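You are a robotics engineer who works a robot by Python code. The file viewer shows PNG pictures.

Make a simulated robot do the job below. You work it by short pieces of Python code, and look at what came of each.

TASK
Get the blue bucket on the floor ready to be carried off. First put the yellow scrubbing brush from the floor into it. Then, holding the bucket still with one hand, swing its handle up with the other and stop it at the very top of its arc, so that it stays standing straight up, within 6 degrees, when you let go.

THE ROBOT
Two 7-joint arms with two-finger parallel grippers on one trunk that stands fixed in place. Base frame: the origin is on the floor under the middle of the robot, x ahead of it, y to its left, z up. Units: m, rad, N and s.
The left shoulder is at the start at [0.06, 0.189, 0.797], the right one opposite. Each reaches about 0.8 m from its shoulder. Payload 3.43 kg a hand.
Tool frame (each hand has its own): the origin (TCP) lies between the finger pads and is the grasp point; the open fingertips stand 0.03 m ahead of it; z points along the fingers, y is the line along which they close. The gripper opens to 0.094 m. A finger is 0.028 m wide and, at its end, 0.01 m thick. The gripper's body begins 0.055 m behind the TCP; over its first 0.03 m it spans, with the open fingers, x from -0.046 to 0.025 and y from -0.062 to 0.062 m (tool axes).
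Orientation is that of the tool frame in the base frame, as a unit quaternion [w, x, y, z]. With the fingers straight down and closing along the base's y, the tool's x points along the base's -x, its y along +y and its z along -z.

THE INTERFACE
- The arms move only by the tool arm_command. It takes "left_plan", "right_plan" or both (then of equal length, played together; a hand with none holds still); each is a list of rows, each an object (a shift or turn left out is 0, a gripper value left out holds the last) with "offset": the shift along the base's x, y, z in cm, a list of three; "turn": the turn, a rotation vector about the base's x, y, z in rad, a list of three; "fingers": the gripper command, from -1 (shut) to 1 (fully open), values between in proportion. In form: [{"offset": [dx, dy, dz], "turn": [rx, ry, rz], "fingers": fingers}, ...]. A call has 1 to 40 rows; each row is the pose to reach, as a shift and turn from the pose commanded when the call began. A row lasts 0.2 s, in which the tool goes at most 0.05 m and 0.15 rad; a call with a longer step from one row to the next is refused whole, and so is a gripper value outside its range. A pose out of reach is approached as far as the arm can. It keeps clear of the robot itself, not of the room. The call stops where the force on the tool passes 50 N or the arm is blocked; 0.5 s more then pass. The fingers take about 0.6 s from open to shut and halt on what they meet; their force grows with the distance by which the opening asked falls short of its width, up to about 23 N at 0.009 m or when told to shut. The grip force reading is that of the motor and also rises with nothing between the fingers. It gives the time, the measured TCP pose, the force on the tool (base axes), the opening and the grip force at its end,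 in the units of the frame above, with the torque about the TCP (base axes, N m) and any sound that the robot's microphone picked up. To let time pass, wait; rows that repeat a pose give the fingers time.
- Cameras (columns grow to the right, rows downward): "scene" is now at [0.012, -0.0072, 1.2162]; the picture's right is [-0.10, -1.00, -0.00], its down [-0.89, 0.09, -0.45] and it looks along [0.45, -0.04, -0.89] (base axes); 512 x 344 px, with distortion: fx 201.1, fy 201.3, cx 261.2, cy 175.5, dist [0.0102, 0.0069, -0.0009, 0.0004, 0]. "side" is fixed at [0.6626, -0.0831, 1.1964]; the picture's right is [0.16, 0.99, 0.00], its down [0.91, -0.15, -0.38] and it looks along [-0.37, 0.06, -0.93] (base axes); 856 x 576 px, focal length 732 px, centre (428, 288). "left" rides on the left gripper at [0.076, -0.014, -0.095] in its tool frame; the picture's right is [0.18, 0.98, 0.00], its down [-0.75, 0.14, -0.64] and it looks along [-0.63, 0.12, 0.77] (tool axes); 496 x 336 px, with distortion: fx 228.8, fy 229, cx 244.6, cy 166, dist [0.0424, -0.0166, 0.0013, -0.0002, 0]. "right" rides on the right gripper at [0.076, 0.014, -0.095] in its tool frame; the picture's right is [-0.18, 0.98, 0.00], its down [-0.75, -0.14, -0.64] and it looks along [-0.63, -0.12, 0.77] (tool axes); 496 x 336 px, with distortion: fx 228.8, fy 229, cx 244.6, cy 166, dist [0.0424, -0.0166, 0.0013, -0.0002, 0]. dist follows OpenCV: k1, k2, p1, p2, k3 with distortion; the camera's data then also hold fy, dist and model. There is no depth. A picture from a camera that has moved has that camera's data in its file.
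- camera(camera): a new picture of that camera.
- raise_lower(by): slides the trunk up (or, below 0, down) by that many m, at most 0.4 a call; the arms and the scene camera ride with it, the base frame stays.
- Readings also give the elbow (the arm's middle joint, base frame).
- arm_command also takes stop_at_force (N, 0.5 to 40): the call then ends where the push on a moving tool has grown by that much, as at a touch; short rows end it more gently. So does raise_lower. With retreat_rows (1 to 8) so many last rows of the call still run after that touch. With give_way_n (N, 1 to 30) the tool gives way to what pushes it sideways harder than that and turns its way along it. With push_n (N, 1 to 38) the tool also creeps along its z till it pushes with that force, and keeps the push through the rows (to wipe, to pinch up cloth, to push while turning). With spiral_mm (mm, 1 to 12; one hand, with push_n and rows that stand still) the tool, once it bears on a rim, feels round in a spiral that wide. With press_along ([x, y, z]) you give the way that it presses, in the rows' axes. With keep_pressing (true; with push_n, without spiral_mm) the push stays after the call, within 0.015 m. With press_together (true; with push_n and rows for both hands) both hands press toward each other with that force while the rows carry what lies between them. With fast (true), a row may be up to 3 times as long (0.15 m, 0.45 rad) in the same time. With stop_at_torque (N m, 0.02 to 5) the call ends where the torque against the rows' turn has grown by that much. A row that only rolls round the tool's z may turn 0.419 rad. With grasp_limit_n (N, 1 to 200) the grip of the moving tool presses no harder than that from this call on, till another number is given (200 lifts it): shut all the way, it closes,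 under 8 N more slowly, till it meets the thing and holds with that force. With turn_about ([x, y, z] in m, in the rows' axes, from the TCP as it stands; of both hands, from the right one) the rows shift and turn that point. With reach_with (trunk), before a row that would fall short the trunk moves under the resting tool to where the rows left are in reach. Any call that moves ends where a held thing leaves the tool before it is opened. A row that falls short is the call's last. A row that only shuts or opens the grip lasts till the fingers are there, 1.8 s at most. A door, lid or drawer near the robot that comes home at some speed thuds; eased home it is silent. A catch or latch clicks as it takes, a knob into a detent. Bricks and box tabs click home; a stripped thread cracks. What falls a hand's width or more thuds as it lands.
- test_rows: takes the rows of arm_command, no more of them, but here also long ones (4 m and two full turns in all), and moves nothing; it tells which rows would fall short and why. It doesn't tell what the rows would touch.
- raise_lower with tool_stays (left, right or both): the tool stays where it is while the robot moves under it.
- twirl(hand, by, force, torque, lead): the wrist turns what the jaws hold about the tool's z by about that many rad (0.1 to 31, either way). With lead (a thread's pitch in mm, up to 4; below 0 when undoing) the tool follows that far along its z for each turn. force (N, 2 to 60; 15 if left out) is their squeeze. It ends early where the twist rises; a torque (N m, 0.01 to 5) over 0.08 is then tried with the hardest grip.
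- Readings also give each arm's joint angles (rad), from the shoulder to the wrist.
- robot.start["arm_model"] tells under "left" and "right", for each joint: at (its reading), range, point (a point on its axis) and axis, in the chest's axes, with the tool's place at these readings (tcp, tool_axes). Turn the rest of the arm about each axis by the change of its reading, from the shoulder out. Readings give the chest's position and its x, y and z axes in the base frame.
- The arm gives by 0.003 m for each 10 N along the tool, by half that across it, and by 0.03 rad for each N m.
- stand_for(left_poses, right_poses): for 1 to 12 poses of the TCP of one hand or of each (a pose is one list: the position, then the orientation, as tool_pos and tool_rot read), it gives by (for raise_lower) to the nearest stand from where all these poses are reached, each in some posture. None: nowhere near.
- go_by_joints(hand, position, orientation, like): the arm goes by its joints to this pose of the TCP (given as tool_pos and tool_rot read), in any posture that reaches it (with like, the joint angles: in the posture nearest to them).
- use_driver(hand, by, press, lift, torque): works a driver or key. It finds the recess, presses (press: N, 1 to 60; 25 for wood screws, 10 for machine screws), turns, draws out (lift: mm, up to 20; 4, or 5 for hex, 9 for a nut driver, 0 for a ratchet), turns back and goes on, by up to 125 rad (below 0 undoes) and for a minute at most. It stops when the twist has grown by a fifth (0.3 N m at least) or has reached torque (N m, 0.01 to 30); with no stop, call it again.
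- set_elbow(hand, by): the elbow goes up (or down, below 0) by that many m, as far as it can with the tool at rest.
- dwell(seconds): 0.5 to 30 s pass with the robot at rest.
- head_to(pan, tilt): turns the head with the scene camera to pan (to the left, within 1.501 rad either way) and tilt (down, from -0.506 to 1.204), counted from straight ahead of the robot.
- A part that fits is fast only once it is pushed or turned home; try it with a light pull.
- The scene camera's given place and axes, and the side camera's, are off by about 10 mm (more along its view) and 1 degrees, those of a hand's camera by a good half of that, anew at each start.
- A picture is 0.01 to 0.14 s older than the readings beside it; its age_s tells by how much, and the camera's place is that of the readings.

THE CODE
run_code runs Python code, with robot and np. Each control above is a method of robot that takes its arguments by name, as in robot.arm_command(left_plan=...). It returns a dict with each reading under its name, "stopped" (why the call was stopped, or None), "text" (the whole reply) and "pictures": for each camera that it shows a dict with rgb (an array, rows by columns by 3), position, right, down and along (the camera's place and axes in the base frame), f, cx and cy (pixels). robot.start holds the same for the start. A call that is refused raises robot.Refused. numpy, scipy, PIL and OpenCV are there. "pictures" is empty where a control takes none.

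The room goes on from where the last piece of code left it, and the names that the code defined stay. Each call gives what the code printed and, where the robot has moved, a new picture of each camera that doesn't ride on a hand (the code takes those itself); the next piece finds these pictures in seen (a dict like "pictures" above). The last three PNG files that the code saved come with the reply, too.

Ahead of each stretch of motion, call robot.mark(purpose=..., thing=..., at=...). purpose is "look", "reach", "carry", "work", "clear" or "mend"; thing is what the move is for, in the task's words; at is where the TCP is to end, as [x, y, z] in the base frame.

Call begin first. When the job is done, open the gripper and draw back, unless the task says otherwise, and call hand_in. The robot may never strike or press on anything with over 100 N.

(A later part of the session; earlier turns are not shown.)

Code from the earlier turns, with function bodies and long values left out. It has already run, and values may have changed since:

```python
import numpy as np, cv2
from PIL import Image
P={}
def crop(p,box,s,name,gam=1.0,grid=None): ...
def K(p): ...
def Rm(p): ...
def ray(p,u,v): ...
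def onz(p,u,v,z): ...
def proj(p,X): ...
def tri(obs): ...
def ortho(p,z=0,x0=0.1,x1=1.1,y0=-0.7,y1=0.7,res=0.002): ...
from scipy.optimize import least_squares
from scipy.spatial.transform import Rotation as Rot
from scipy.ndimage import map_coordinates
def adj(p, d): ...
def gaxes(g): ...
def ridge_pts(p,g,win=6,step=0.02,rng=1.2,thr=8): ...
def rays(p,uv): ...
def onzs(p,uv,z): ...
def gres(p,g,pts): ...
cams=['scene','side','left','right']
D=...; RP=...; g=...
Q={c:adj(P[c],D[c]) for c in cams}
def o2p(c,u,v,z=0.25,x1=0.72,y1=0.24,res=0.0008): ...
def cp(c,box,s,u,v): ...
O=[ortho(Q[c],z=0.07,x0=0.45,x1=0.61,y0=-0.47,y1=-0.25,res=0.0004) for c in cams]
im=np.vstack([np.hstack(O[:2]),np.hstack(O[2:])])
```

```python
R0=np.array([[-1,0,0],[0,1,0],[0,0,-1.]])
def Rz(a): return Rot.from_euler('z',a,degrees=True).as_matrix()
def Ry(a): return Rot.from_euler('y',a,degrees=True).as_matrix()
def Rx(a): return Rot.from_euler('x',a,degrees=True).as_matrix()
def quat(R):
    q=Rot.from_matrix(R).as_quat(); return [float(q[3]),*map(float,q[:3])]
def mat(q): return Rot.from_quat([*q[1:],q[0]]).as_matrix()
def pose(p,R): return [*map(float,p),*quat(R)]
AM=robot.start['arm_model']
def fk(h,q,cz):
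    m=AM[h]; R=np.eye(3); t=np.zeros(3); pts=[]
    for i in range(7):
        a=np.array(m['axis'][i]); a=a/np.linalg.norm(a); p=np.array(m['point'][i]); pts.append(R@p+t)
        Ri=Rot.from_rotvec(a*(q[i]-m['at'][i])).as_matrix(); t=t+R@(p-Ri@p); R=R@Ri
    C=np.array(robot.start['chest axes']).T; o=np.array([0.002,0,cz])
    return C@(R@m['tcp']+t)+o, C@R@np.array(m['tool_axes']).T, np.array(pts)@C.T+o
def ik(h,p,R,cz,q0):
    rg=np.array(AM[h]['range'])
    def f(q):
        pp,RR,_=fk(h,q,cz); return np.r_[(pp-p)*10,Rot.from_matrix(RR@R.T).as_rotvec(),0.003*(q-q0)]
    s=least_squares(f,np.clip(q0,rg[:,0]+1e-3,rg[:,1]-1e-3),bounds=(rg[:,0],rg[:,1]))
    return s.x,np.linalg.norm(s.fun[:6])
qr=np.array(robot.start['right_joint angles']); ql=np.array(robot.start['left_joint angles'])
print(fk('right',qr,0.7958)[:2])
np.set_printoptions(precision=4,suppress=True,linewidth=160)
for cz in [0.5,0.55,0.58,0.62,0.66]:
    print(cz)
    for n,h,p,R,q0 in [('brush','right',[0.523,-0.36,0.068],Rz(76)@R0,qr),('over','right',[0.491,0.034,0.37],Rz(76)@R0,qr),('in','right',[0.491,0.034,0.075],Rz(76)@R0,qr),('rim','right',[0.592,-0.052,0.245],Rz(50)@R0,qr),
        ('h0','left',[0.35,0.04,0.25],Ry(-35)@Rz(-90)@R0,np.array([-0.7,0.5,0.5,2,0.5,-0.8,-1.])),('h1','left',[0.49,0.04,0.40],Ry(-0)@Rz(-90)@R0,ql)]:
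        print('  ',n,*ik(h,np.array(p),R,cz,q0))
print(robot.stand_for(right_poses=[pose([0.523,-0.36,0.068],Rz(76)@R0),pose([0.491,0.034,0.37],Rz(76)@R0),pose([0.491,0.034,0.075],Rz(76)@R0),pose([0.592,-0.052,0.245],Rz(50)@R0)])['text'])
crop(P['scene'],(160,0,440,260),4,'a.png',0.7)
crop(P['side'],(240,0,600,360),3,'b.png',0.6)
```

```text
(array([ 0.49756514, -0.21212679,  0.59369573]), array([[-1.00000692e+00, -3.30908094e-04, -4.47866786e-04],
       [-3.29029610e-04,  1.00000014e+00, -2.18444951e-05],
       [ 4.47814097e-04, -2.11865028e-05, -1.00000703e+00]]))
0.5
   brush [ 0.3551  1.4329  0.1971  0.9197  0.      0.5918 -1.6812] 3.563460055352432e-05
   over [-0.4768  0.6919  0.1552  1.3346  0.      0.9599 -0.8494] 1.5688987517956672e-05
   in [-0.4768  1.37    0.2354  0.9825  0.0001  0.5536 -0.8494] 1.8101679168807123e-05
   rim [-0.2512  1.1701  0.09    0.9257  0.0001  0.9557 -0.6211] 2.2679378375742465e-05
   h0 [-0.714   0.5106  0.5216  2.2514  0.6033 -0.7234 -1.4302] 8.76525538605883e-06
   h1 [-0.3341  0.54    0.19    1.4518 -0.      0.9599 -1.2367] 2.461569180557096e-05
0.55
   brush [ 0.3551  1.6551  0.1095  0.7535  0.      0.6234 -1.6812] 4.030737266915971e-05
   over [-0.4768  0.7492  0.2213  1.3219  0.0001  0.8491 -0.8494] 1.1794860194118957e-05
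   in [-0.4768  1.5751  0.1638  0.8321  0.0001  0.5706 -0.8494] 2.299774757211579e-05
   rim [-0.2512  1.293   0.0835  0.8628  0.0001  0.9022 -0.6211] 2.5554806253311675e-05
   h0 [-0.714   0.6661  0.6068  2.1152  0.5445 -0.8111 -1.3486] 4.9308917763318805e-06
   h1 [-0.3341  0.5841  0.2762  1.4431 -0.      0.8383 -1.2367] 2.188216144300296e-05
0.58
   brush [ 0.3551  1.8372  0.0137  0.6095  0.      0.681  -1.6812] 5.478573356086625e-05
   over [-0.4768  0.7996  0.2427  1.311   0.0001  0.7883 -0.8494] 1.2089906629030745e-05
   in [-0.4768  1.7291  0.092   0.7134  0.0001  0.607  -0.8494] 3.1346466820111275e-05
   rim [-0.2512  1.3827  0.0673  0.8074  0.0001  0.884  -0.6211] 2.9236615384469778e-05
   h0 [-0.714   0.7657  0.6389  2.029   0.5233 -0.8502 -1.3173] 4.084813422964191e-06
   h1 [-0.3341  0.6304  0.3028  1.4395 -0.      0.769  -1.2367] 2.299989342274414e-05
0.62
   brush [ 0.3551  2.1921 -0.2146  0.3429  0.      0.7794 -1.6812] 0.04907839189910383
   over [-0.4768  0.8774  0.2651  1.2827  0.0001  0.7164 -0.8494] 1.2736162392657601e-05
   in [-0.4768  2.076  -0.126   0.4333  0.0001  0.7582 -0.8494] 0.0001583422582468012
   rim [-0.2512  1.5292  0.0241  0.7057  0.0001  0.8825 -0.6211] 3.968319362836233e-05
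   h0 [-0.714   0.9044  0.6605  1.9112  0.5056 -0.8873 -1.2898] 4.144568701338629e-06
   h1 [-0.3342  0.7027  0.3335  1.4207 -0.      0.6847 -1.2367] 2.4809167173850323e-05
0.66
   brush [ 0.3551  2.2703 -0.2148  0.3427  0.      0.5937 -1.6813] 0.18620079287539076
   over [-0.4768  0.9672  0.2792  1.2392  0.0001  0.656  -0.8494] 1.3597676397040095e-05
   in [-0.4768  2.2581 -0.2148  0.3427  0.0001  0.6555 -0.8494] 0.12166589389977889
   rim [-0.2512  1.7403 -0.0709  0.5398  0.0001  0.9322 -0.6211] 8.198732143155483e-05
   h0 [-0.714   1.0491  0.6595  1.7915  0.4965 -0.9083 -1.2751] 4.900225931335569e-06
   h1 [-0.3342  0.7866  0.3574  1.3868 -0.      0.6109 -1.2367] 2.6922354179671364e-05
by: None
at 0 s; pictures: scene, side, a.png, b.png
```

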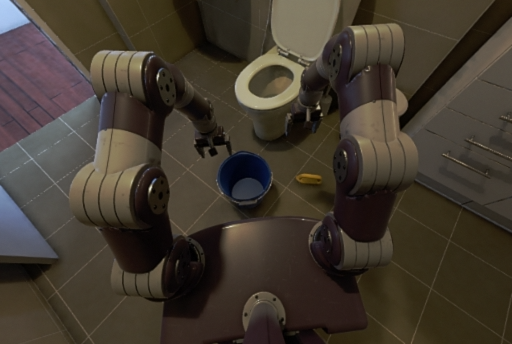

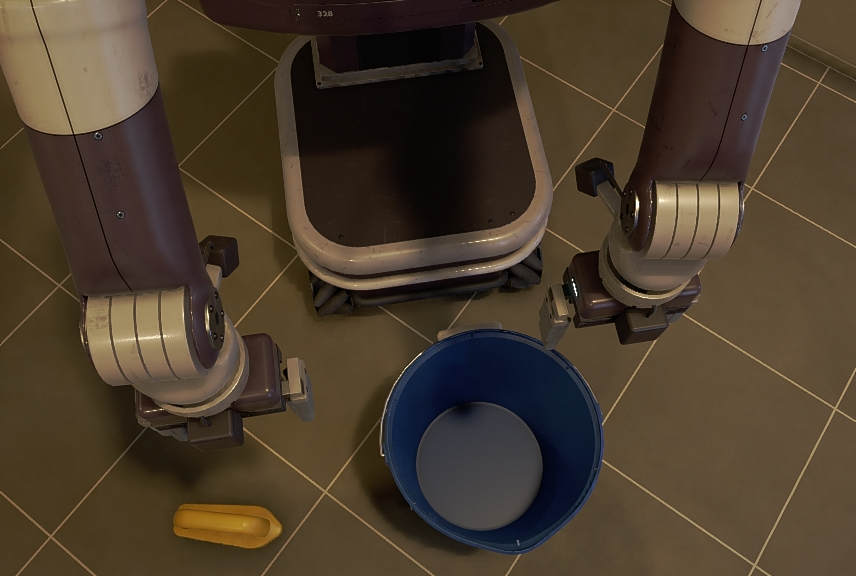

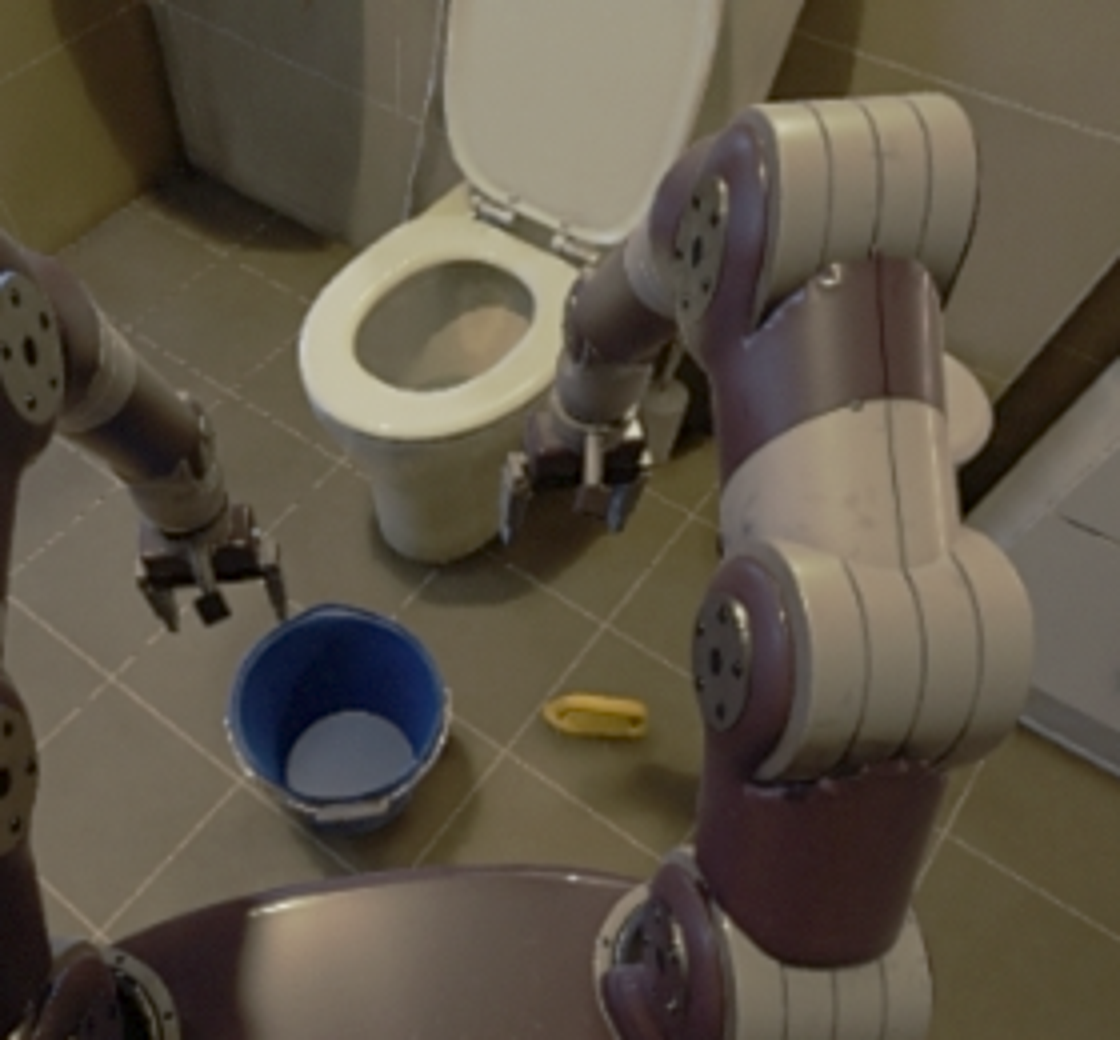

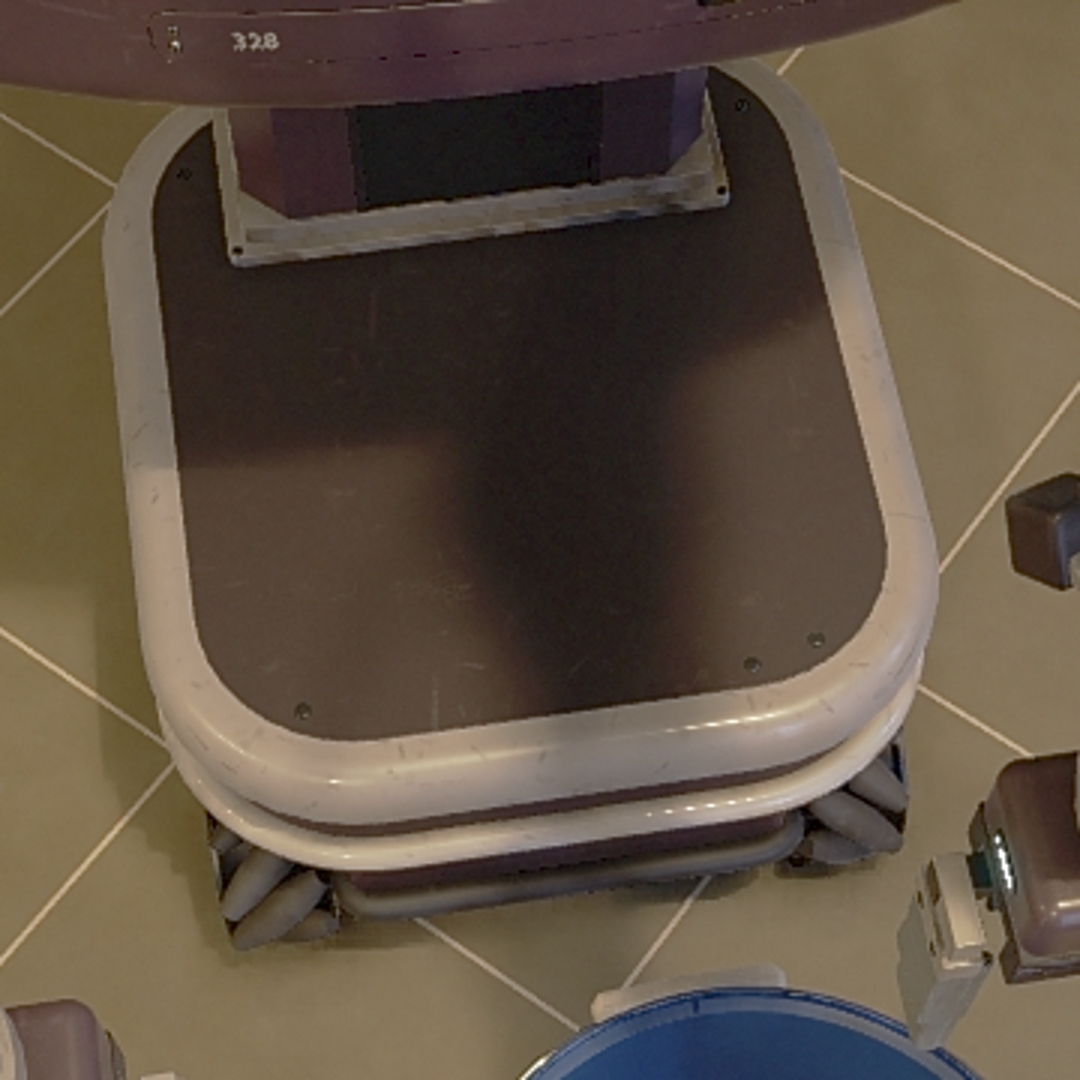

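```python
for n,p,R in [('brush',[0.523,-0.36,0.068],Rz(76)@R0),('over',[0.491,0.034,0.37],Rz(76)@R0),('in.2',[0.491,0.034,0.2],Rz(76)@R0),('in.13',[0.491,0.034,0.13],Rz(76)@R0),('in',[0.491,0.034,0.075],Rz(76)@R0),('in2',[0.50,0.02,0.075],Rz(76)@R0),('rim',[0.592,-0.052,0.245],Rz(50)@R0),('rim2',[0.576,-0.067,0.245],Rz(40)@R0)]:
    print(n,robot.stand_for(right_poses=[pose(p,R)])['text'])
for t in [0,20,30,45,60]:
    print(t,robot.stand_for(left_poses=[pose([0.35,0.04,0.25],Ry(-t)@Rz(-90)@R0)])['text'],robot.stand_for(right_poses=[pose([0.35,0.02,0.25],Ry(-t)@Rz(90)@R0)])['text'])
print('toilet front',onz(*cp('scene',(160,0),4,400,440),0.42),onz(*cp('scene',(160,0),4,310,395),0.42))
for z in [0.15,0.2,0.25,0.3]: print(z,onz(*cp('side',(240,0),3,120,470),z),onz(*cp('side',(240,0),3,890,350),z),onz(*cp('side',(240,0),3,550,805),z))
```

```text
brush by: -0.3
over by: -0.2
in.2 by: None
in.13 by: None
in by: None
in2 by: -0.3
rim by: -0.3
rim2 by: -0.3
0 by: 0.0 by: -0.1
20 by: 0.0 by: 0.0
30 by: 0.0 by: 0.0
45 by: -0.1 by: -0.1
60 by: None by: None
toilet front [ 0.7691 -0.0842  0.42  ] [0.8622 0.025  0.42  ]
0.15 [-0.0346 -0.214   0.15  ] [-0.0466  0.2259  0.15  ] [ 0.2036 -0.0104  0.15  ]
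0.2 [-0.0012 -0.2078  0.2   ] [-0.0126  0.211   0.2   ] [ 0.2256 -0.014   0.2   ]
0.25 [ 0.0322 -0.2017  0.25  ] [0.0213 0.1961 0.25  ] [ 0.2476 -0.0176  0.25  ]
0.3 [ 0.0656 -0.1955  0.3   ] [0.0553 0.1812 0.3   ] [ 0.2695 -0.0212  0.3   ]
at 0 s; pictures: scene, side
```

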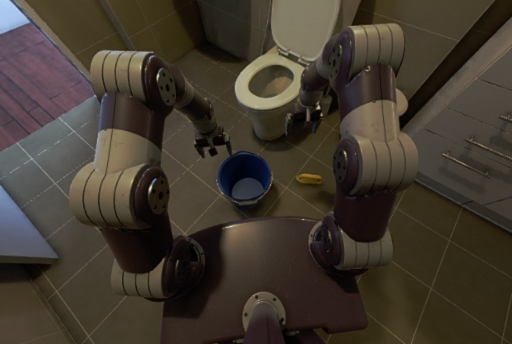

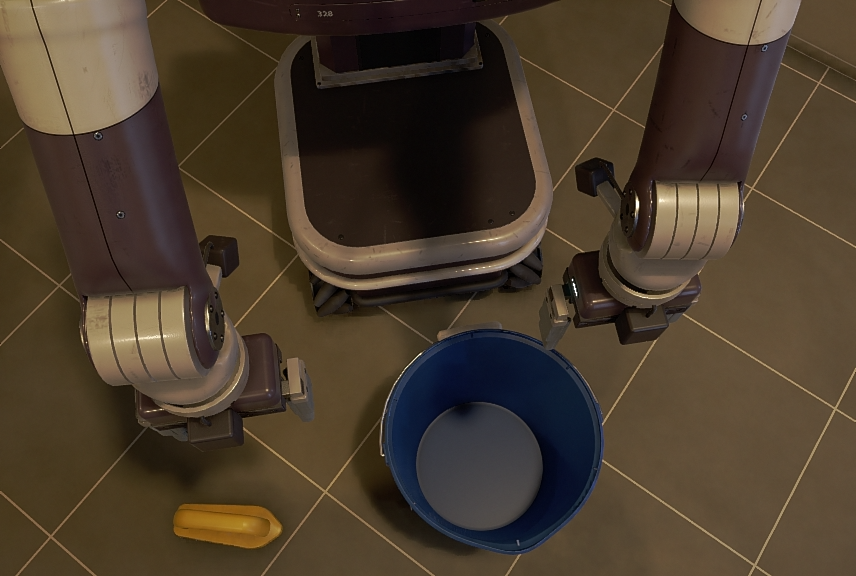

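```python
print(onz(Q['scene'],270,217,0.70),onz(Q['side'],400,31,0.61))
RP_=[pose([0.523,-0.36,0.068],Rz(76)@R0),pose([0.592,-0.052,0.245],Rz(50)@R0)]
for t in [30,35,40,45,50]:
    R=Ry(-t)@Rz(-90)@R0; z=R[:,2]; s=np.array([-z[2],0,z[0]])
    G=np.array([0.347,0.03,0.238]); p=G+s*0.008-z*0.022
    print(t,p,[robot.stand_for(left_poses=[pose(p,R),pose([0.485,0.034,0.40],R)],right_poses=rp)['text'] for rp in (RP_,RP_[1:])])
    for cz in (0.55,0.6):
        q,e=ik('left',p,R,cz,np.array([-0.7,0.5,0.5,2,0.5,-0.8,-1.])); print('   ',q,round(e,4),fk('left',q,cz)[2][[3,5]].ravel())
        q,e=ik('left',np.array([0.485,0.034,0.40]),R,cz,q); print('   ',q,round(e,4))
```

```text
[ 0.1441 -0.0442  0.7   ] [ 0.1436 -0.0252  0.61  ]
30 [0.3429 0.03   0.2611] ['by: -0.3', 'by: -0.3']
    [-0.7236  0.6219  0.5382  2.1515  0.5705 -0.6597 -1.3869] 0.0 [0.2491 0.0223 0.7111 0.2404 0.03   0.4386]
    [-0.4488  0.5927 -0.0512  2.113   1.6043 -0.2186 -2.7808] 0.0002
    [-0.7236  0.7802  0.6006  2.0127  0.5196 -0.7297 -1.3207] 0.0 [0.2657 0.0075 0.7092 0.2404 0.03   0.4386]
    [-0.4487  0.6632  0.0801  2.0421  1.0643 -0.2505 -2.2265] 0.0001
35 [0.3409 0.03   0.2606] ['by: -0.3', 'by: -0.3']
    [-0.7733  0.636   0.5858  2.1486  0.6    -0.7887 -1.3456] 0.0 [0.243  0.0107 0.6998 0.2233 0.03   0.4285]
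    [-0.4678  0.5301  0.0712  2.1058  1.1372 -0.2888 -2.2994] 0.0001
    [-0.7733  0.8007  0.6412  2.0045  0.5611 -0.8522 -1.2886] 0.0 [ 0.2577 -0.0036  0.697   0.2233  0.03    0.4285]
    [-0.4678  0.5943  0.2251  2.0126  0.8265 -0.3591 -1.972 ] 0.0
40 [0.339 0.03  0.26 ] ['by: -0.3', 'by: -0.3']
    [-0.8253  0.66    0.6312  2.1361  0.64   -0.912  -1.3058] 0.0 [ 0.2363 -0.0016  0.6863  0.2072  0.03    0.417 ]
    [-0.4871  0.4713  0.1987  2.0873  0.8984 -0.3945 -2.0446] 0.0
    [-0.8253  0.8302  0.6787  1.9868  0.6108 -0.9674 -1.2563] 0.0 [ 0.2487 -0.0151  0.6828  0.2072  0.03    0.417 ]
    [-0.4871  0.5582  0.3213  2.0026  0.7063 -0.4817 -1.8327] 0.0
45 [0.3371 0.03   0.2592] ['by: None', 'by: None']
    [-0.879   0.6927  0.6742  2.1139  0.6893 -1.0276 -1.2669] 0.0 [ 0.2286 -0.0142  0.6708  0.1921  0.03    0.4042]
    [-0.5063  0.4378  0.292   2.0803  0.7686 -0.5157 -1.8964] 0.0
    [-0.879   0.8681  0.7117  1.9603  0.668  -1.0738 -1.224 ] 0.0 [ 0.2387 -0.0263  0.6669  0.1921  0.03    0.4042]
    [-0.5064  0.5462  0.3874  2.0026  0.6394 -0.6121 -1.7437] 0.0
50 [0.3353 0.03   0.2583] ['by: None', 'by: None']
    [-0.933   0.7341  0.7125  2.0828  0.7464 -1.1344 -1.229 ] 0.0 [ 0.22   -0.0264  0.6536  0.1782  0.03    0.39  ]
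    [-0.5253  0.4261  0.3598  2.0805  0.6923 -0.6456 -1.7991] 0.0
    [-0.933   0.9141  0.7388  1.9259  0.7316 -1.1709 -1.1926] 0.0 [ 0.2277 -0.0368  0.6498  0.1782  0.03    0.39  ]
    [-0.5253  0.551   0.4372  2.004   0.6014 -0.7461 -1.6809] 0.0
at 0 s; pictures: scene, side
```

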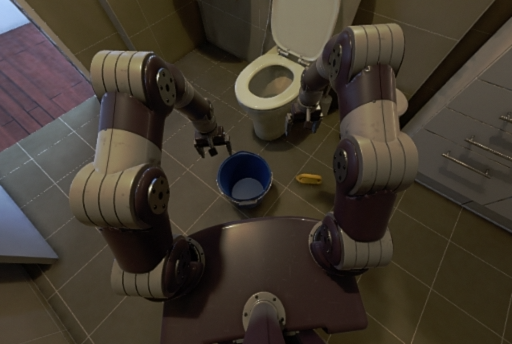

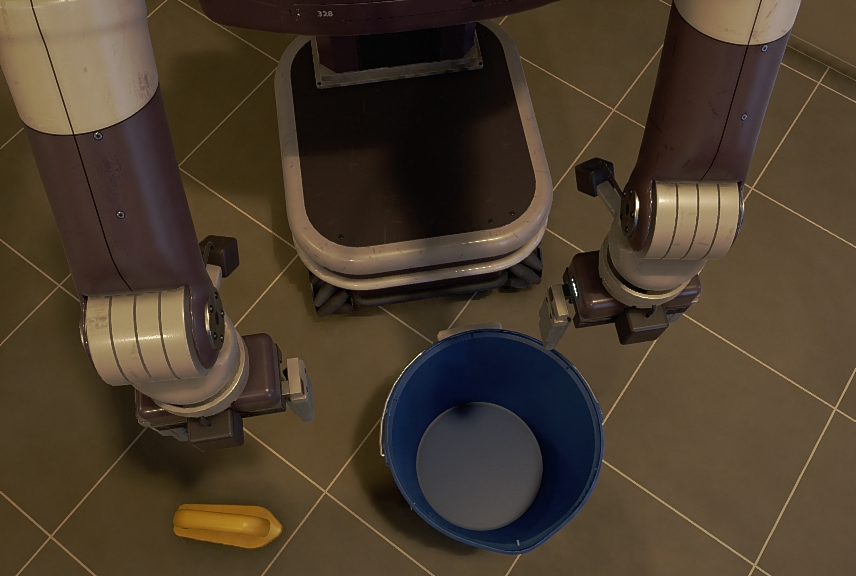

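```python
from scipy.spatial.transform import Slerp
from scipy.interpolate import PchipInterpolator, BSpline
S=robot.start
def cur(h): return np.array(S[h+'_tool_pos'],float),mat(S[h+'_tool_rot'])
def fing(gap): return float(np.clip(gap/0.094*2-1,-1,1))
def rows(h,poses,gap=None,base=None):
    p0,R_=cur(h) if base is None else base; out=[]
    for i,(p,R) in enumerate(poses):
        r={'offset':[float(v) for v in (np.array(p)-p0)*100],'turn':[float(v) for v in Rot.from_matrix(R@R_.T).as_rotvec()]}
        gi=gap[i] if isinstance(gap,(list,np.ndarray)) else gap
        if gi is not None: r['fingers']=fing(gi)
        out.append(r)
    return out
def ease(n):
    v=np.minimum(1,np.minimum(np.arange(1,n+1),np.arange(n,0,-1))/3.); return np.cumsum(v)/v.sum()
def path(h,via,R1,n):
    p0,R_=cur(h); C=np.array([p0,*via]); k=min(2,len(C)-1)
    sp=BSpline(np.r_[[0]*k,np.linspace(0,1,len(C)-k+1),[1]*k],C,k); X=sp(np.linspace(0,1,400))
    L=np.r_[0,np.cumsum(np.linalg.norm(np.diff(X,axis=0),axis=1))]+np.linspace(0,1e-9,400)
    sl=Slerp([0,1],Rot.from_matrix([R_,R1]))
    return [(np.array([np.interp(s*L[-1],L,X[:,j]) for j in range(3)]),sl(min(s,1)).as_matrix()) for s in ease(n)]
def go(**k):
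    global S
    S=robot.arm_command(**k); print(S['text']); return S
RL=Ry(-42)@Rz(-90)@R0
q1,e=ik('left',np.array([0.42,0.19,0.62]),RL,0.7958,np.array([0,0.5,0.5,2,0,-0.6,-1.57])); print(q1,e)
n=16
lp=[fk('left',ql+(q1-ql)*s,0.7958)[:2] for s in ease(n)]
Lr=rows('left',lp,0.05,base=fk('left',ql,0.7958)[:2])
RB=Rz(76.3)@R0
Rr=rows('right',path('right',[[0.524,-0.357,0.43]],RB,n),0.062)
print(robot.test_rows(left_plan=Lr,right_plan=Rr)['text'])
```

```text
[ 0.0039  0.2381  0.5311  2.3164 -0.0043 -0.6769 -1.5703] 2.4486112713329094e-06
every row is in reach
at 0 s; pictures: scene, side
```

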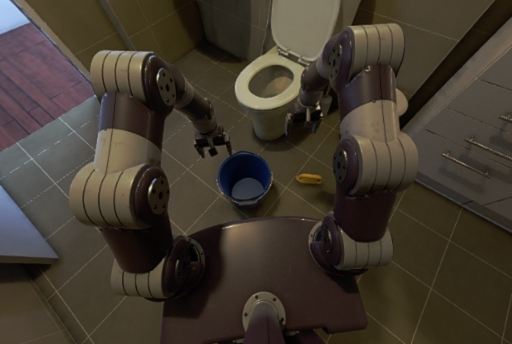

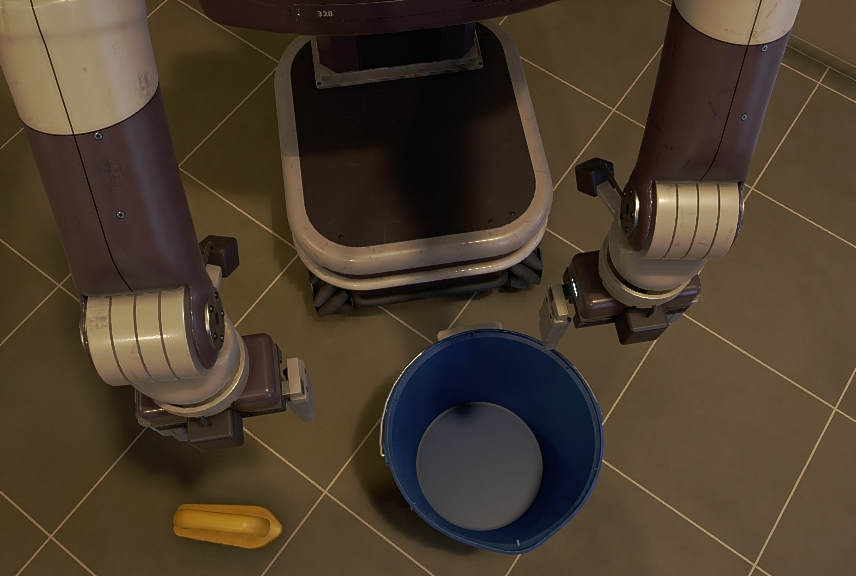

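```python
def snap(cs=cams):
    return {c:robot.camera(camera=c)['pictures'][c] for c in cs}
H=[(S,P)]
robot.mark(purpose='reach',thing='yellow scrubbing brush',at=[0.524,-0.357,0.072])
go(left_plan=Lr,right_plan=Rr)
H.append((S,snap()))
if not S['stopped'] and S['left_tool_pos'][2]>0.6 and S['right_tool_pos'][2]>0.42:
    S=robot.raise_lower(by=-0.26); print(S['text'])
    H.append((S,snap()))
crop(H[-1][1]['right'],(0,0,496,336),2,'a.png',0.8)
crop(H[-1][1]['left'],(0,0,496,336),2,'b.png',0.8)
```

```text
t: 4.3
left_tool_pos: [0.4213, 0.1887, 0.6212]
left_tool_rot: [0.254, 0.659, 0.661, 0.254]
left_ft_force: [0.4, -0.5, 0.3]
left_wrist_torque: [-0.01, 0.0, 0.02]
left_finger_gap: 0.0501
left_grip_force: 0.1
left_joint angles: [0.002, 0.077, 0.752, 2.182, 0.0, -0.604, -1.571]
left_elbow: [0.2109, 0.1901, 1.0372]
right_tool_pos: [0.5234, -0.3562, 0.4268]
right_tool_rot: [0.002, -0.617, 0.787, 0.004]
right_ft_force: [0.1, -1.2, -0.2]
right_wrist_torque: [-0.01, 0.0, 0.01]
right_finger_gap: 0.0619
right_grip_force: 0.0
right_joint angles: [0.351, 1.192, 0.281, 1.059, 0.012, 0.609, -1.691]
right_elbow: [0.3513, -0.2958, 0.8359]
left joints allow a turn about the tool's z of: [1.396, -4.538]
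right joints allow a turn about the tool's z of: [4.538, -1.222]
trunk travel left (down, up): [-0.369, 0.621]
chest position: [0.0017, -0.0003, 0.7963]
chest axes: [[1.0, 0.0, -0.0018], [0.0, 1.0, 0.0005], [0.0018, -0.0005, 1.0]]
head pan, tilt: [-0.099, 1.103]
t: 8.3
left_tool_pos: [0.4216, 0.1874, 0.361]
left_tool_rot: [0.254, 0.659, 0.661, 0.254]
left_ft_force: [0.5, -0.4, 0.5]
left_wrist_torque: [-0.02, -0.01, 0.0]
left_finger_gap: 0.0501
left_grip_force: 0.0
left_joint angles: [0.002, 0.072, 0.766, 2.173, 0.0, -0.606, -1.571]
left_elbow: [0.2104, 0.189, 0.7792]
right_tool_pos: [0.5231, -0.3583, 0.1681]
right_tool_rot: [0.003, -0.617, 0.787, 0.003]
right_ft_force: [-0.7, 0.2, -0.4]
right_wrist_torque: [0.01, 0.01, 0.0]
right_finger_gap: 0.0619
right_grip_force: 0.1
right_joint angles: [0.351, 1.194, 0.288, 1.047, 0.012, 0.611, -1.689]
right_elbow: [0.3507, -0.2954, 0.5784]
trunk travel left (down, up): [-0.109, 0.881]
chest position: [0.0015, 0.0001, 0.5388]
chest axes: [[1.0, 0.0, -0.0018], [0.0, 1.0, 0.0005], [0.0018, -0.0005, 1.0]]
head pan, tilt: [-0.099, 1.103]
at 8 s; pictures: scene, side, a.png, b.png
```

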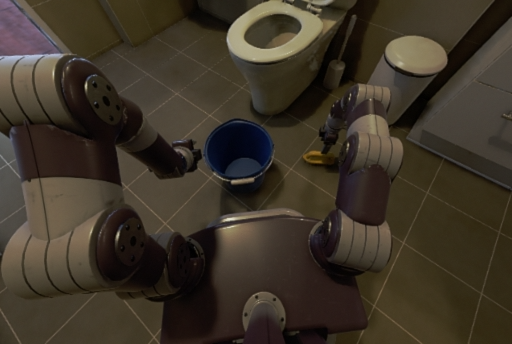

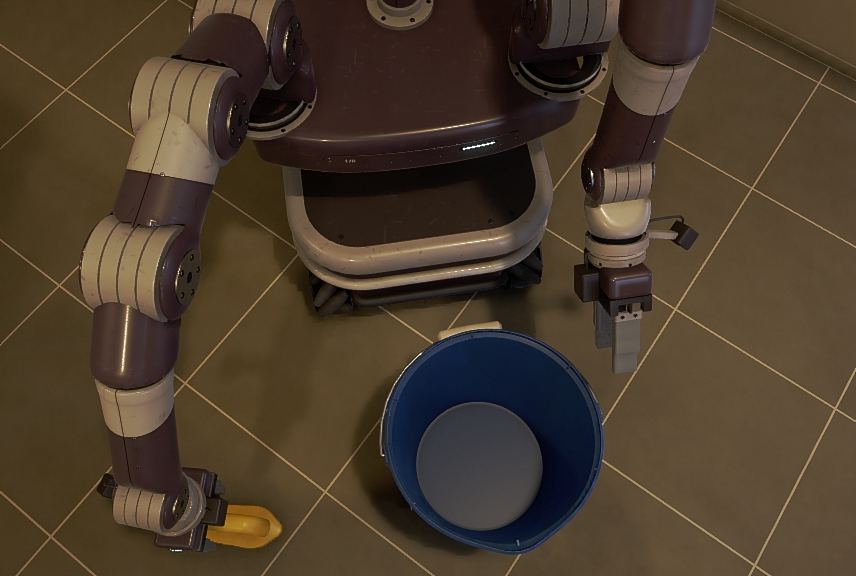

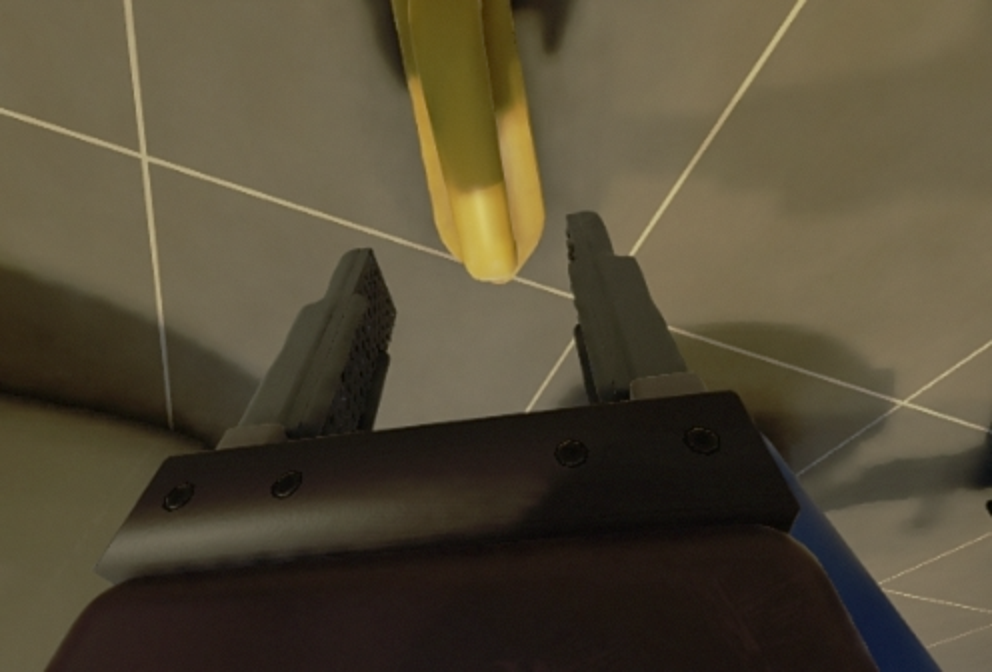

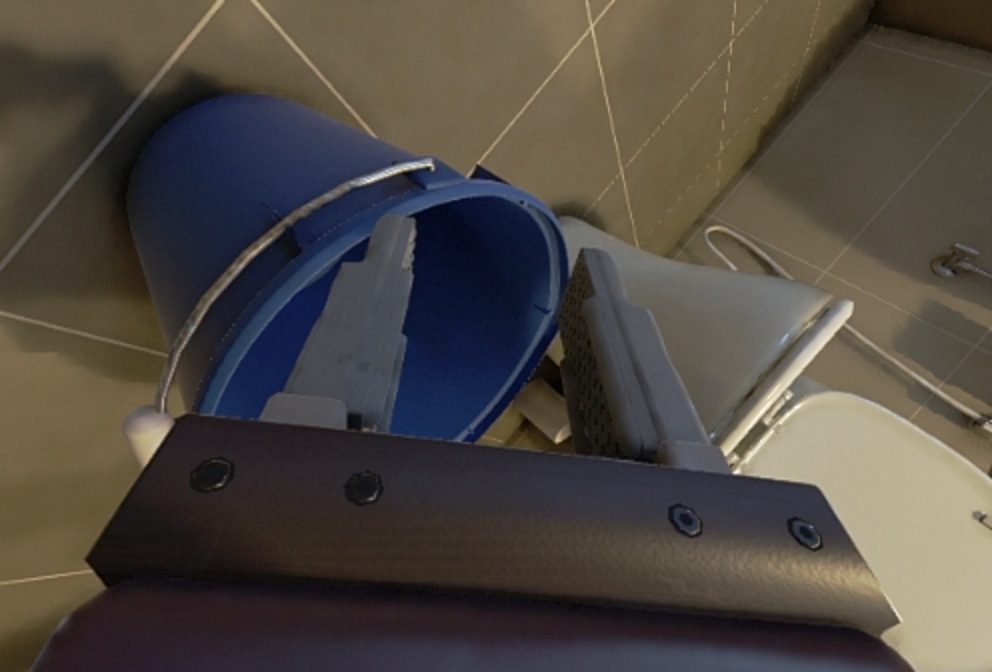

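```python
def bundle(views,wins=(5,2)):
    global g,D,E
    E=[np.zeros(6) for _ in views]
    for win in wins:
        RPs=[ridge_pts(adj(p,D[c]+e),g,win=win) for (c,p),e in zip(views,E)]
        def f(x):
            r=[]
            for j,c in enumerate(cams):
                s=1 if j<2 else 0.55
                r.append(x[4+6*j:10+6*j]/(s*np.array([.007,.007,.012,.012,.012,.012])))
            for k,(c,p) in enumerate(views):
                j=cams.index(c); ek=x[28+6*k:34+6*k]
                r.append(ek/np.array([.0007]*3+[.002]*3))
                if len(RPs[k]):
                    e=gres(adj(p,x[4+6*j:10+6*j]+ek),x[:4],RPs[k])/0.3
                    r.append(np.sign(e)*np.sqrt(2*np.log1p(e*e/2)))
            return np.concatenate(r)
        x=least_squares(f,np.r_[g,np.concatenate([D[c] for c in cams]),np.concatenate(E)],x_scale=0.01).x
        g=x[:4]; D={c:x[4+6*j:10+6*j] for j,c in enumerate(cams)}; E=[x[28+6*k:34+6*k] for k in range(len(views))]
    print(g); print(D)
    for k,(c,p) in enumerate(views):
        p['adj']=adj({a:b for a,b in p.items() if a!='adj'},D[c]+E[k])
        if len(RPs[k]): print(c,len(RPs[k]),np.median(abs(gres(p['adj'],g,RPs[k]))).round(2),E[k])
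views=[('side',P['side'])]+[(c,h[1][c]) for h in H for c in ('scene','left','right')]
bundle(views)
A={c:H[-1][1][c]['adj'] for c in ('scene','left','right')}; A['side']=dict(P['side']['adj'],rgb=H[-1][1]['side']['rgb'])
B={c:H[1][1][c]['adj'] for c in ('scene','left','right')}
O=[ortho(p,z=0.078,x0=0.45,x1=0.61,y0=-0.47,y1=-0.25,res=0.0004) for p in (A['side'],A['right'],B['right'],P['right']['adj'])]
for o in O: cv2.drawMarker(o,(int((-0.25+0.357)/0.0004),int((0.61-0.524)/0.0004)),(255,0,0))
im=np.vstack([np.hstack(O[:2]),np.hstack(O[2:])])
Image.fromarray(((im/255.)**0.7*255).astype(np.uint8)).save('a.png')
crop(A['scene'],(190,105,350,205),8,'b.png',0.7)
crop(B['left'],(0,0,496,336),2,'c.png',0.7)
```

```text
[ 0.4961 -0.2132  0.7855  0.2999]
{'scene': array([ 0.0056, -0.0018,  0.0195, -0.0155, -0.0036,  0.0212]), 'side': array([-0.0015,  0.0025,  0.0028,  0.0044,  0.0066, -0.0044]), 'left': array([-0.0017, -0.0006, -0.0026, -0.0052,  0.0053, -0.0001]), 'right': array([ 0.0052,  0.0012, -0.0099, -0.0003,  0.0007, -0.0053])}
side 186 0.03 [-0.      0.      0.      0.0001  0.0002 -0.0001]
scene 251 0.05 [ 0.0001 -0.0001  0.0001 -0.0003 -0.      0.0002]
left 191 0.06 [-0.0002  0.      0.     -0.0013 -0.0025  0.0006]
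right 157 0.03 [ 0.      0.0003 -0.0004  0.0004  0.0001 -0.0009]
scene 284 0.04 [ 0.0001  0.0001  0.0001 -0.0001 -0.      0.0002]
left 104 0.05 [ 0.0004 -0.0001 -0.0004  0.0006  0.001  -0.0004]
right 119 0.07 [-0.     -0.0009  0.0003 -0.0002  0.     -0.0002]
scene 283 0.05 [-0.0002 -0.     -0.     -0.     -0.      0.0002]
left 97 0.08 [-0.0003  0.0001  0.0003  0.0002  0.002  -0.0002]
right 66 0.06 [ 0.0001  0.0006  0.     -0.0002 -0.0001  0.0007]
at 8 s; pictures: a.png, b.png, c.png
```

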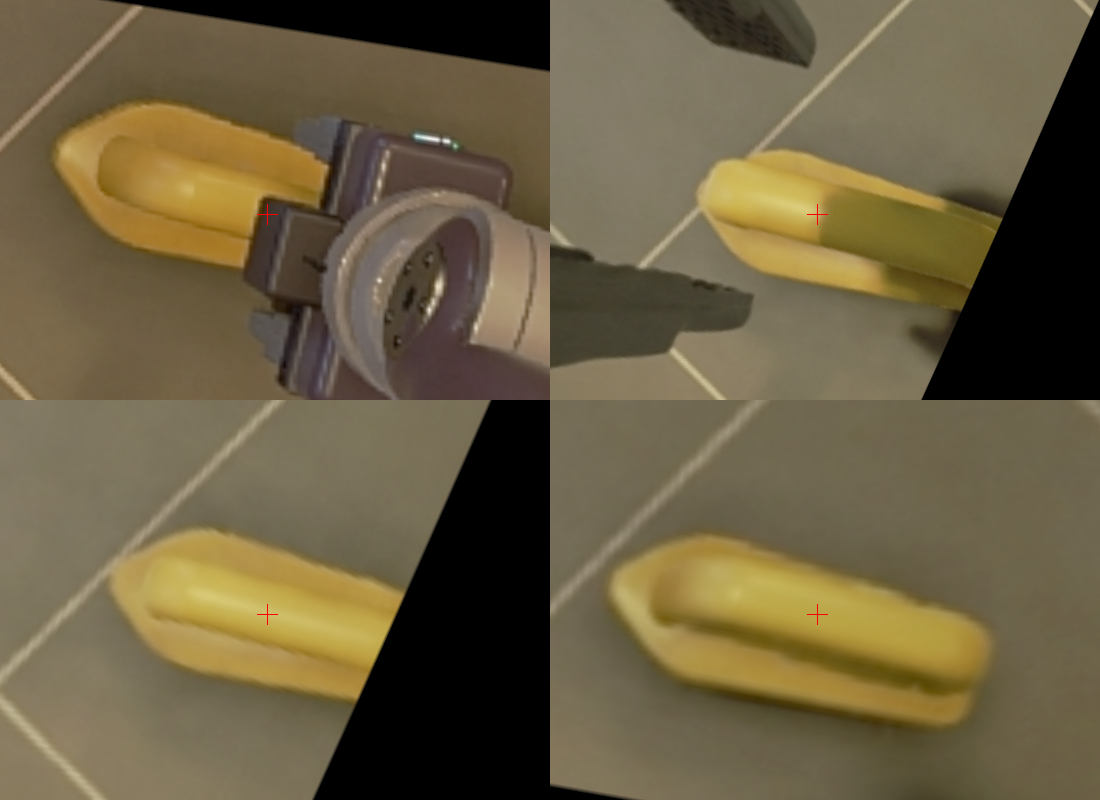

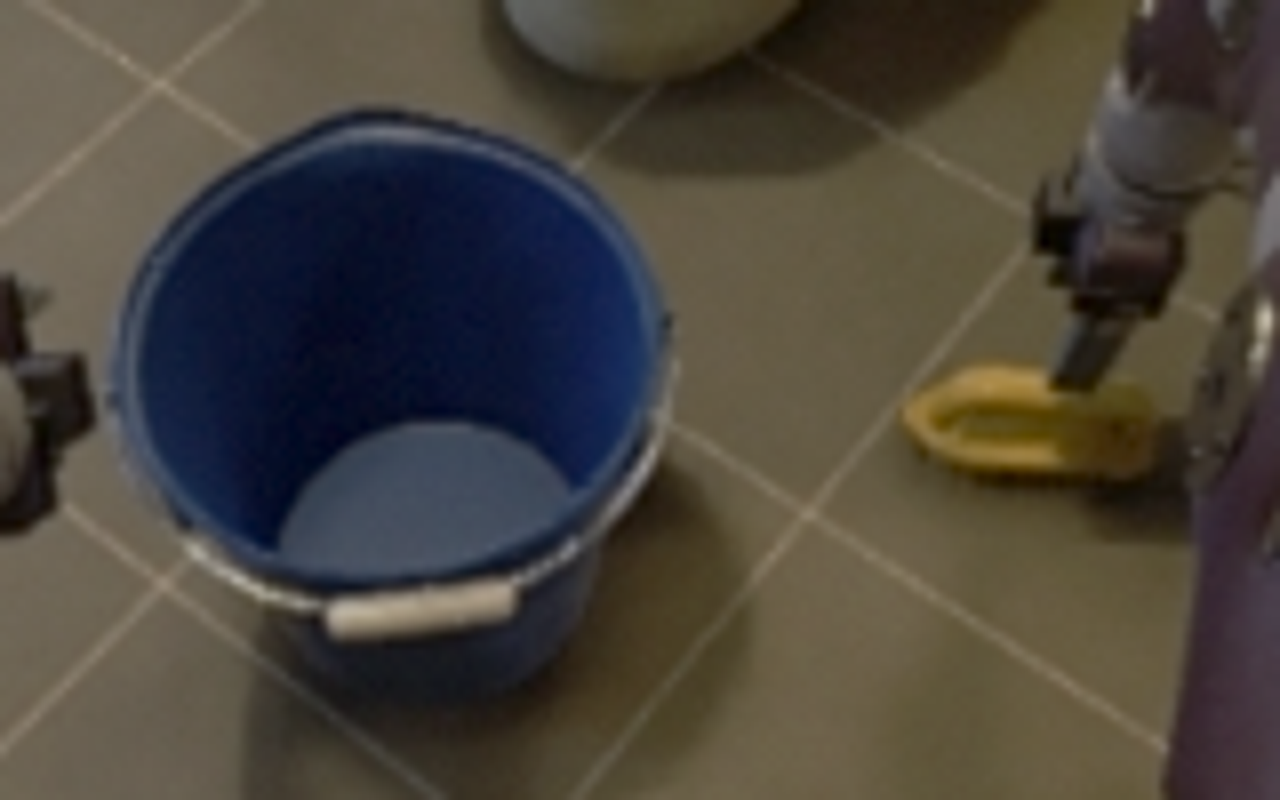

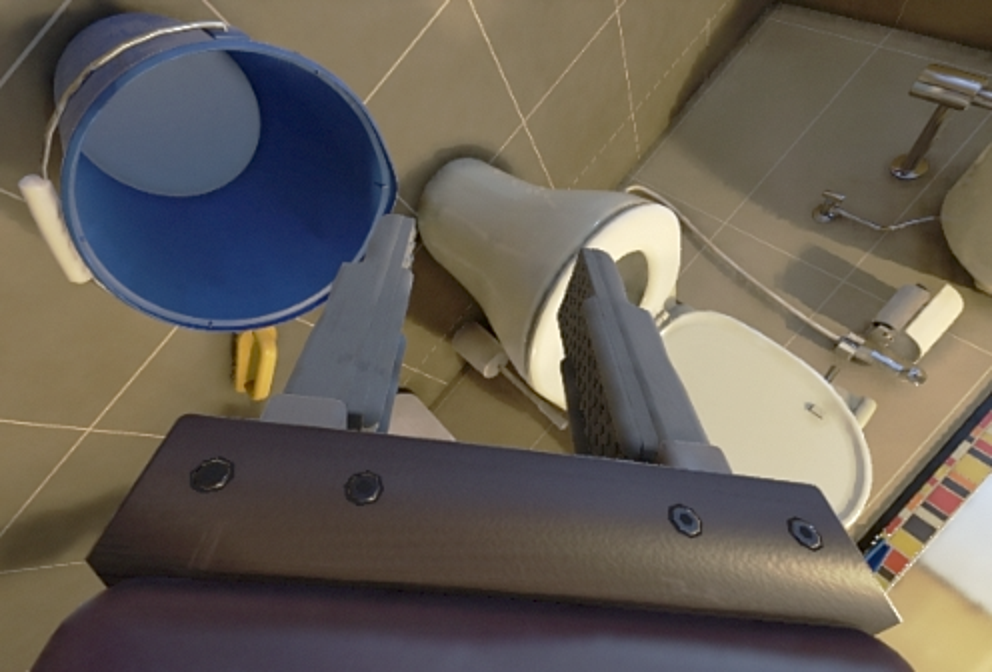

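```python
robot.mark(purpose='reach',thing='yellow scrubbing brush',at=[0.5243,-0.356,0.073])
pp=path('right',[[0.5243,-0.356,0.073]],RB,6)
go(right_plan=rows('right',pp+[pp[-1]],[0.062]*6+[0]))
H.append((S,snap()))
crop(H[-1][1]['right'],(0,0,496,336),2,'a.png',0.8)
# bucket measures with the new views
print('gripL',tri([cp2 for cp2 in [(A['scene'],190+328.5/8-.5,105+621.5/8-.5),(A['left'],146/2-.25,424/2-.25),(B['left'],34/2-.25,185/2-.25)]]))
print('gripR',tri([(A['scene'],190+517.5/8-.5,105+597.5/8-.5),(B['left'],80/2-.25,275/2-.25)]))
print('pivL',tri([(A['left'],432/2-.25,163/2-.25),(B['left'],226/2-.25,26/2-.25),(P['left']['adj'],554/2-.25,127/2-.25)]))
```

```text
t: 11.2
left_tool_pos: [0.4215, 0.1875, 0.3606]
left_tool_rot: [0.254, 0.659, 0.661, 0.254]
left_ft_force: [0.3, 0.0, 0.1]
left_wrist_torque: [0.0, -0.02, 0.02]
left_finger_gap: 0.0501
left_grip_force: 0.1
left_joint angles: [0.002, 0.073, 0.766, 2.173, 0.0, -0.606, -1.571]
left_elbow: [0.2106, 0.1884, 0.7805]
right_tool_pos: [0.5246, -0.3538, 0.0751]
right_tool_rot: [-0.002, -0.62, 0.785, -0.004]
right_ft_force: [0.4, 0.1, 0.7]
right_wrist_torque: [-0.03, -0.06, 0.0]
right_finger_gap: 0.03
right_grip_force: 22.7
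right_joint angles: [0.339, 1.529, 0.22, 0.787, -0.012, 0.6, -1.667]
right_elbow: [0.35, -0.2911, 0.4839]
right joints allow a turn about the tool's z of: [4.538, -1.222]
trunk travel left (down, up): [-0.109, 0.881]
chest position: [0.0015, 0.0001, 0.5389]
chest axes: [[1.0, 0.0, -0.0018], [0.0, 1.0, 0.0005], [0.0018, -0.0005, 1.0]]
head pan, tilt: [-0.099, 1.103]
gripL (array([0.3458, 0.0743, 0.2419]), [array([ 0.2, -0.2]), array([-0.1,  0.6]), array([-0.9, -0.9])])
gripR (array([ 0.3505, -0.0147,  0.2295]), [array([-0.2,  0.4]), array([1.3, 0.5])])
pivL (array([0.4883, 0.1814, 0.2464]), [array([0.7, 0.2]), array([-1. , -0.6]), array([-0.4,  0.3])])
at 11 s; pictures: scene, side, a.png
```

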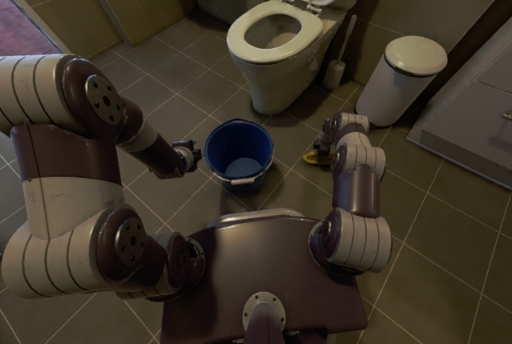

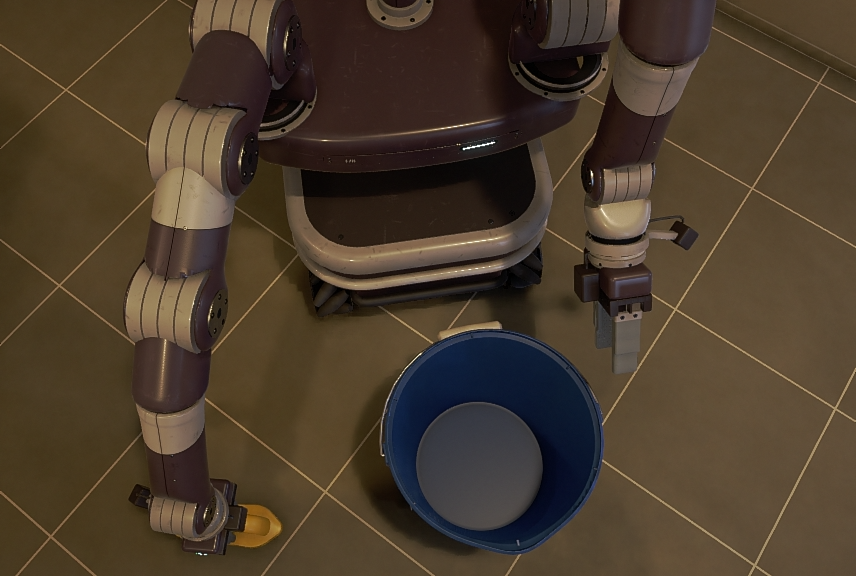

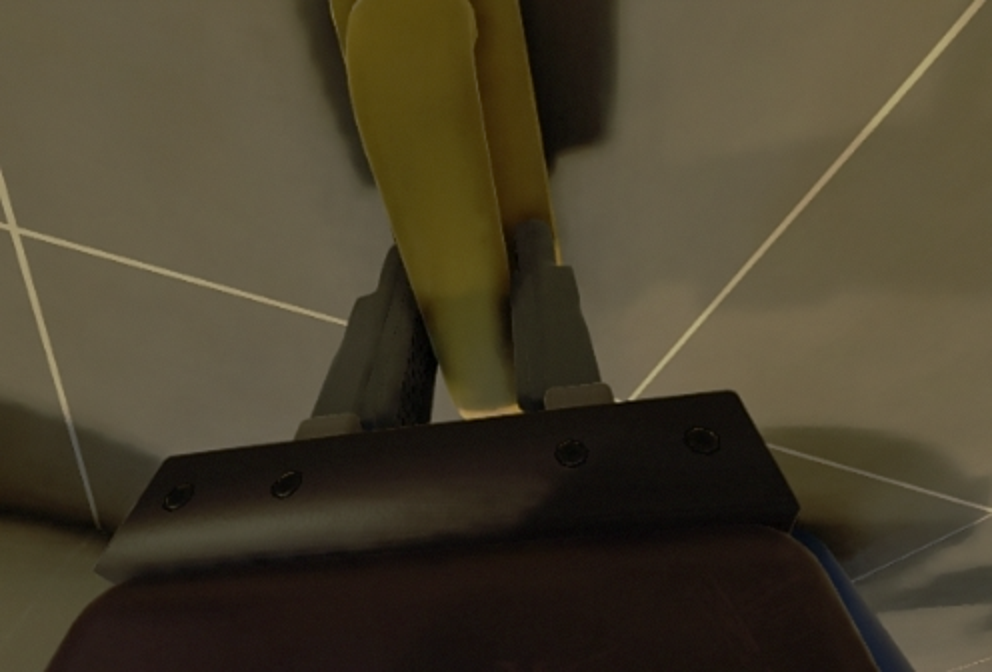

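```python
print('cam outer',onz(A['side'],698,233,0.44),cur('left')[0])
Cb=np.array([0.4925,0.0355])
def circ(r,z,c=None,n=72):
    c=Cb if c is None else c; a=np.linspace(0,2*np.pi,n); return np.c_[c[0]+r*np.cos(a),c[1]+r*np.sin(a),np.full(n,z)]
def over(p,box,s,name,sets,gam=0.7):
    im=np.array(crop(p,box,s,name,gam)); cols=[(255,0,0),(0,255,0),(255,255,0),(255,0,255),(0,255,255),(255,255,255)]
    for X,col in zip(sets,cols):
        for u,v in proj(p,X):
            if abs(u)<5000 and abs(v)<5000: cv2.circle(im,(int(round((u+.5-box[0])*s-.5)),int(round((v+.5-box[1])*s-.5))),1,col,-1)
    Image.fromarray(im).save(name)
sets=[circ(0.139,0.257),circ(0.127,0.247),circ(0.100,0.006)]
over(A['side'],(365,305,620,565),4,'a.png',sets)
over(B['left'],(0,0,220,180),5,'b.png',sets)
over(A['left'],(40,30,300,250),4,'c.png',sets)
RC=Rz(58)@R0
pin=np.r_[Cb,0]-RC[:,0]*0.008
pp=path('right',[[0.522,-0.345,0.30],[0.512,-0.23,0.395],[pin[0],pin[1],0.385],[pin[0],pin[1],0.345]],RC,18)
for p,_ in pp: print(p)
print(robot.test_rows(right_plan=rows('right',pp+[(pin+[0,0,0.2],RC),(pin+[0,0,0.076],RC)]))['text'])
```

```text
cam outer [0.3379 0.2886 0.44  ] [0.4215 0.1875 0.3606]
[ 0.5244 -0.3532  0.0885]
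[ 0.5241 -0.3518  0.1152]
[ 0.5235 -0.3486  0.1551]
[ 0.5228 -0.344   0.195 ]
[ 0.5219 -0.3375  0.2346]
[ 0.5209 -0.328   0.2735]
[ 0.5194 -0.314   0.311 ]
[ 0.5174 -0.2915  0.3439]
[ 0.5147 -0.2583  0.3659]
[ 0.512  -0.2206  0.3794]
[ 0.5095 -0.1813  0.3868]
[ 0.5071 -0.1414  0.3901]
[ 0.5048 -0.1014  0.3902]
[ 0.5025 -0.0614  0.3882]
[ 0.5003 -0.0216  0.3834]
[0.4982 0.017  0.373 ]
[0.497  0.0384 0.3576]
[0.4967 0.0423 0.345 ]
every row is in reach
at 11 s; pictures: scene, side, a.png, b.png, c.png
```

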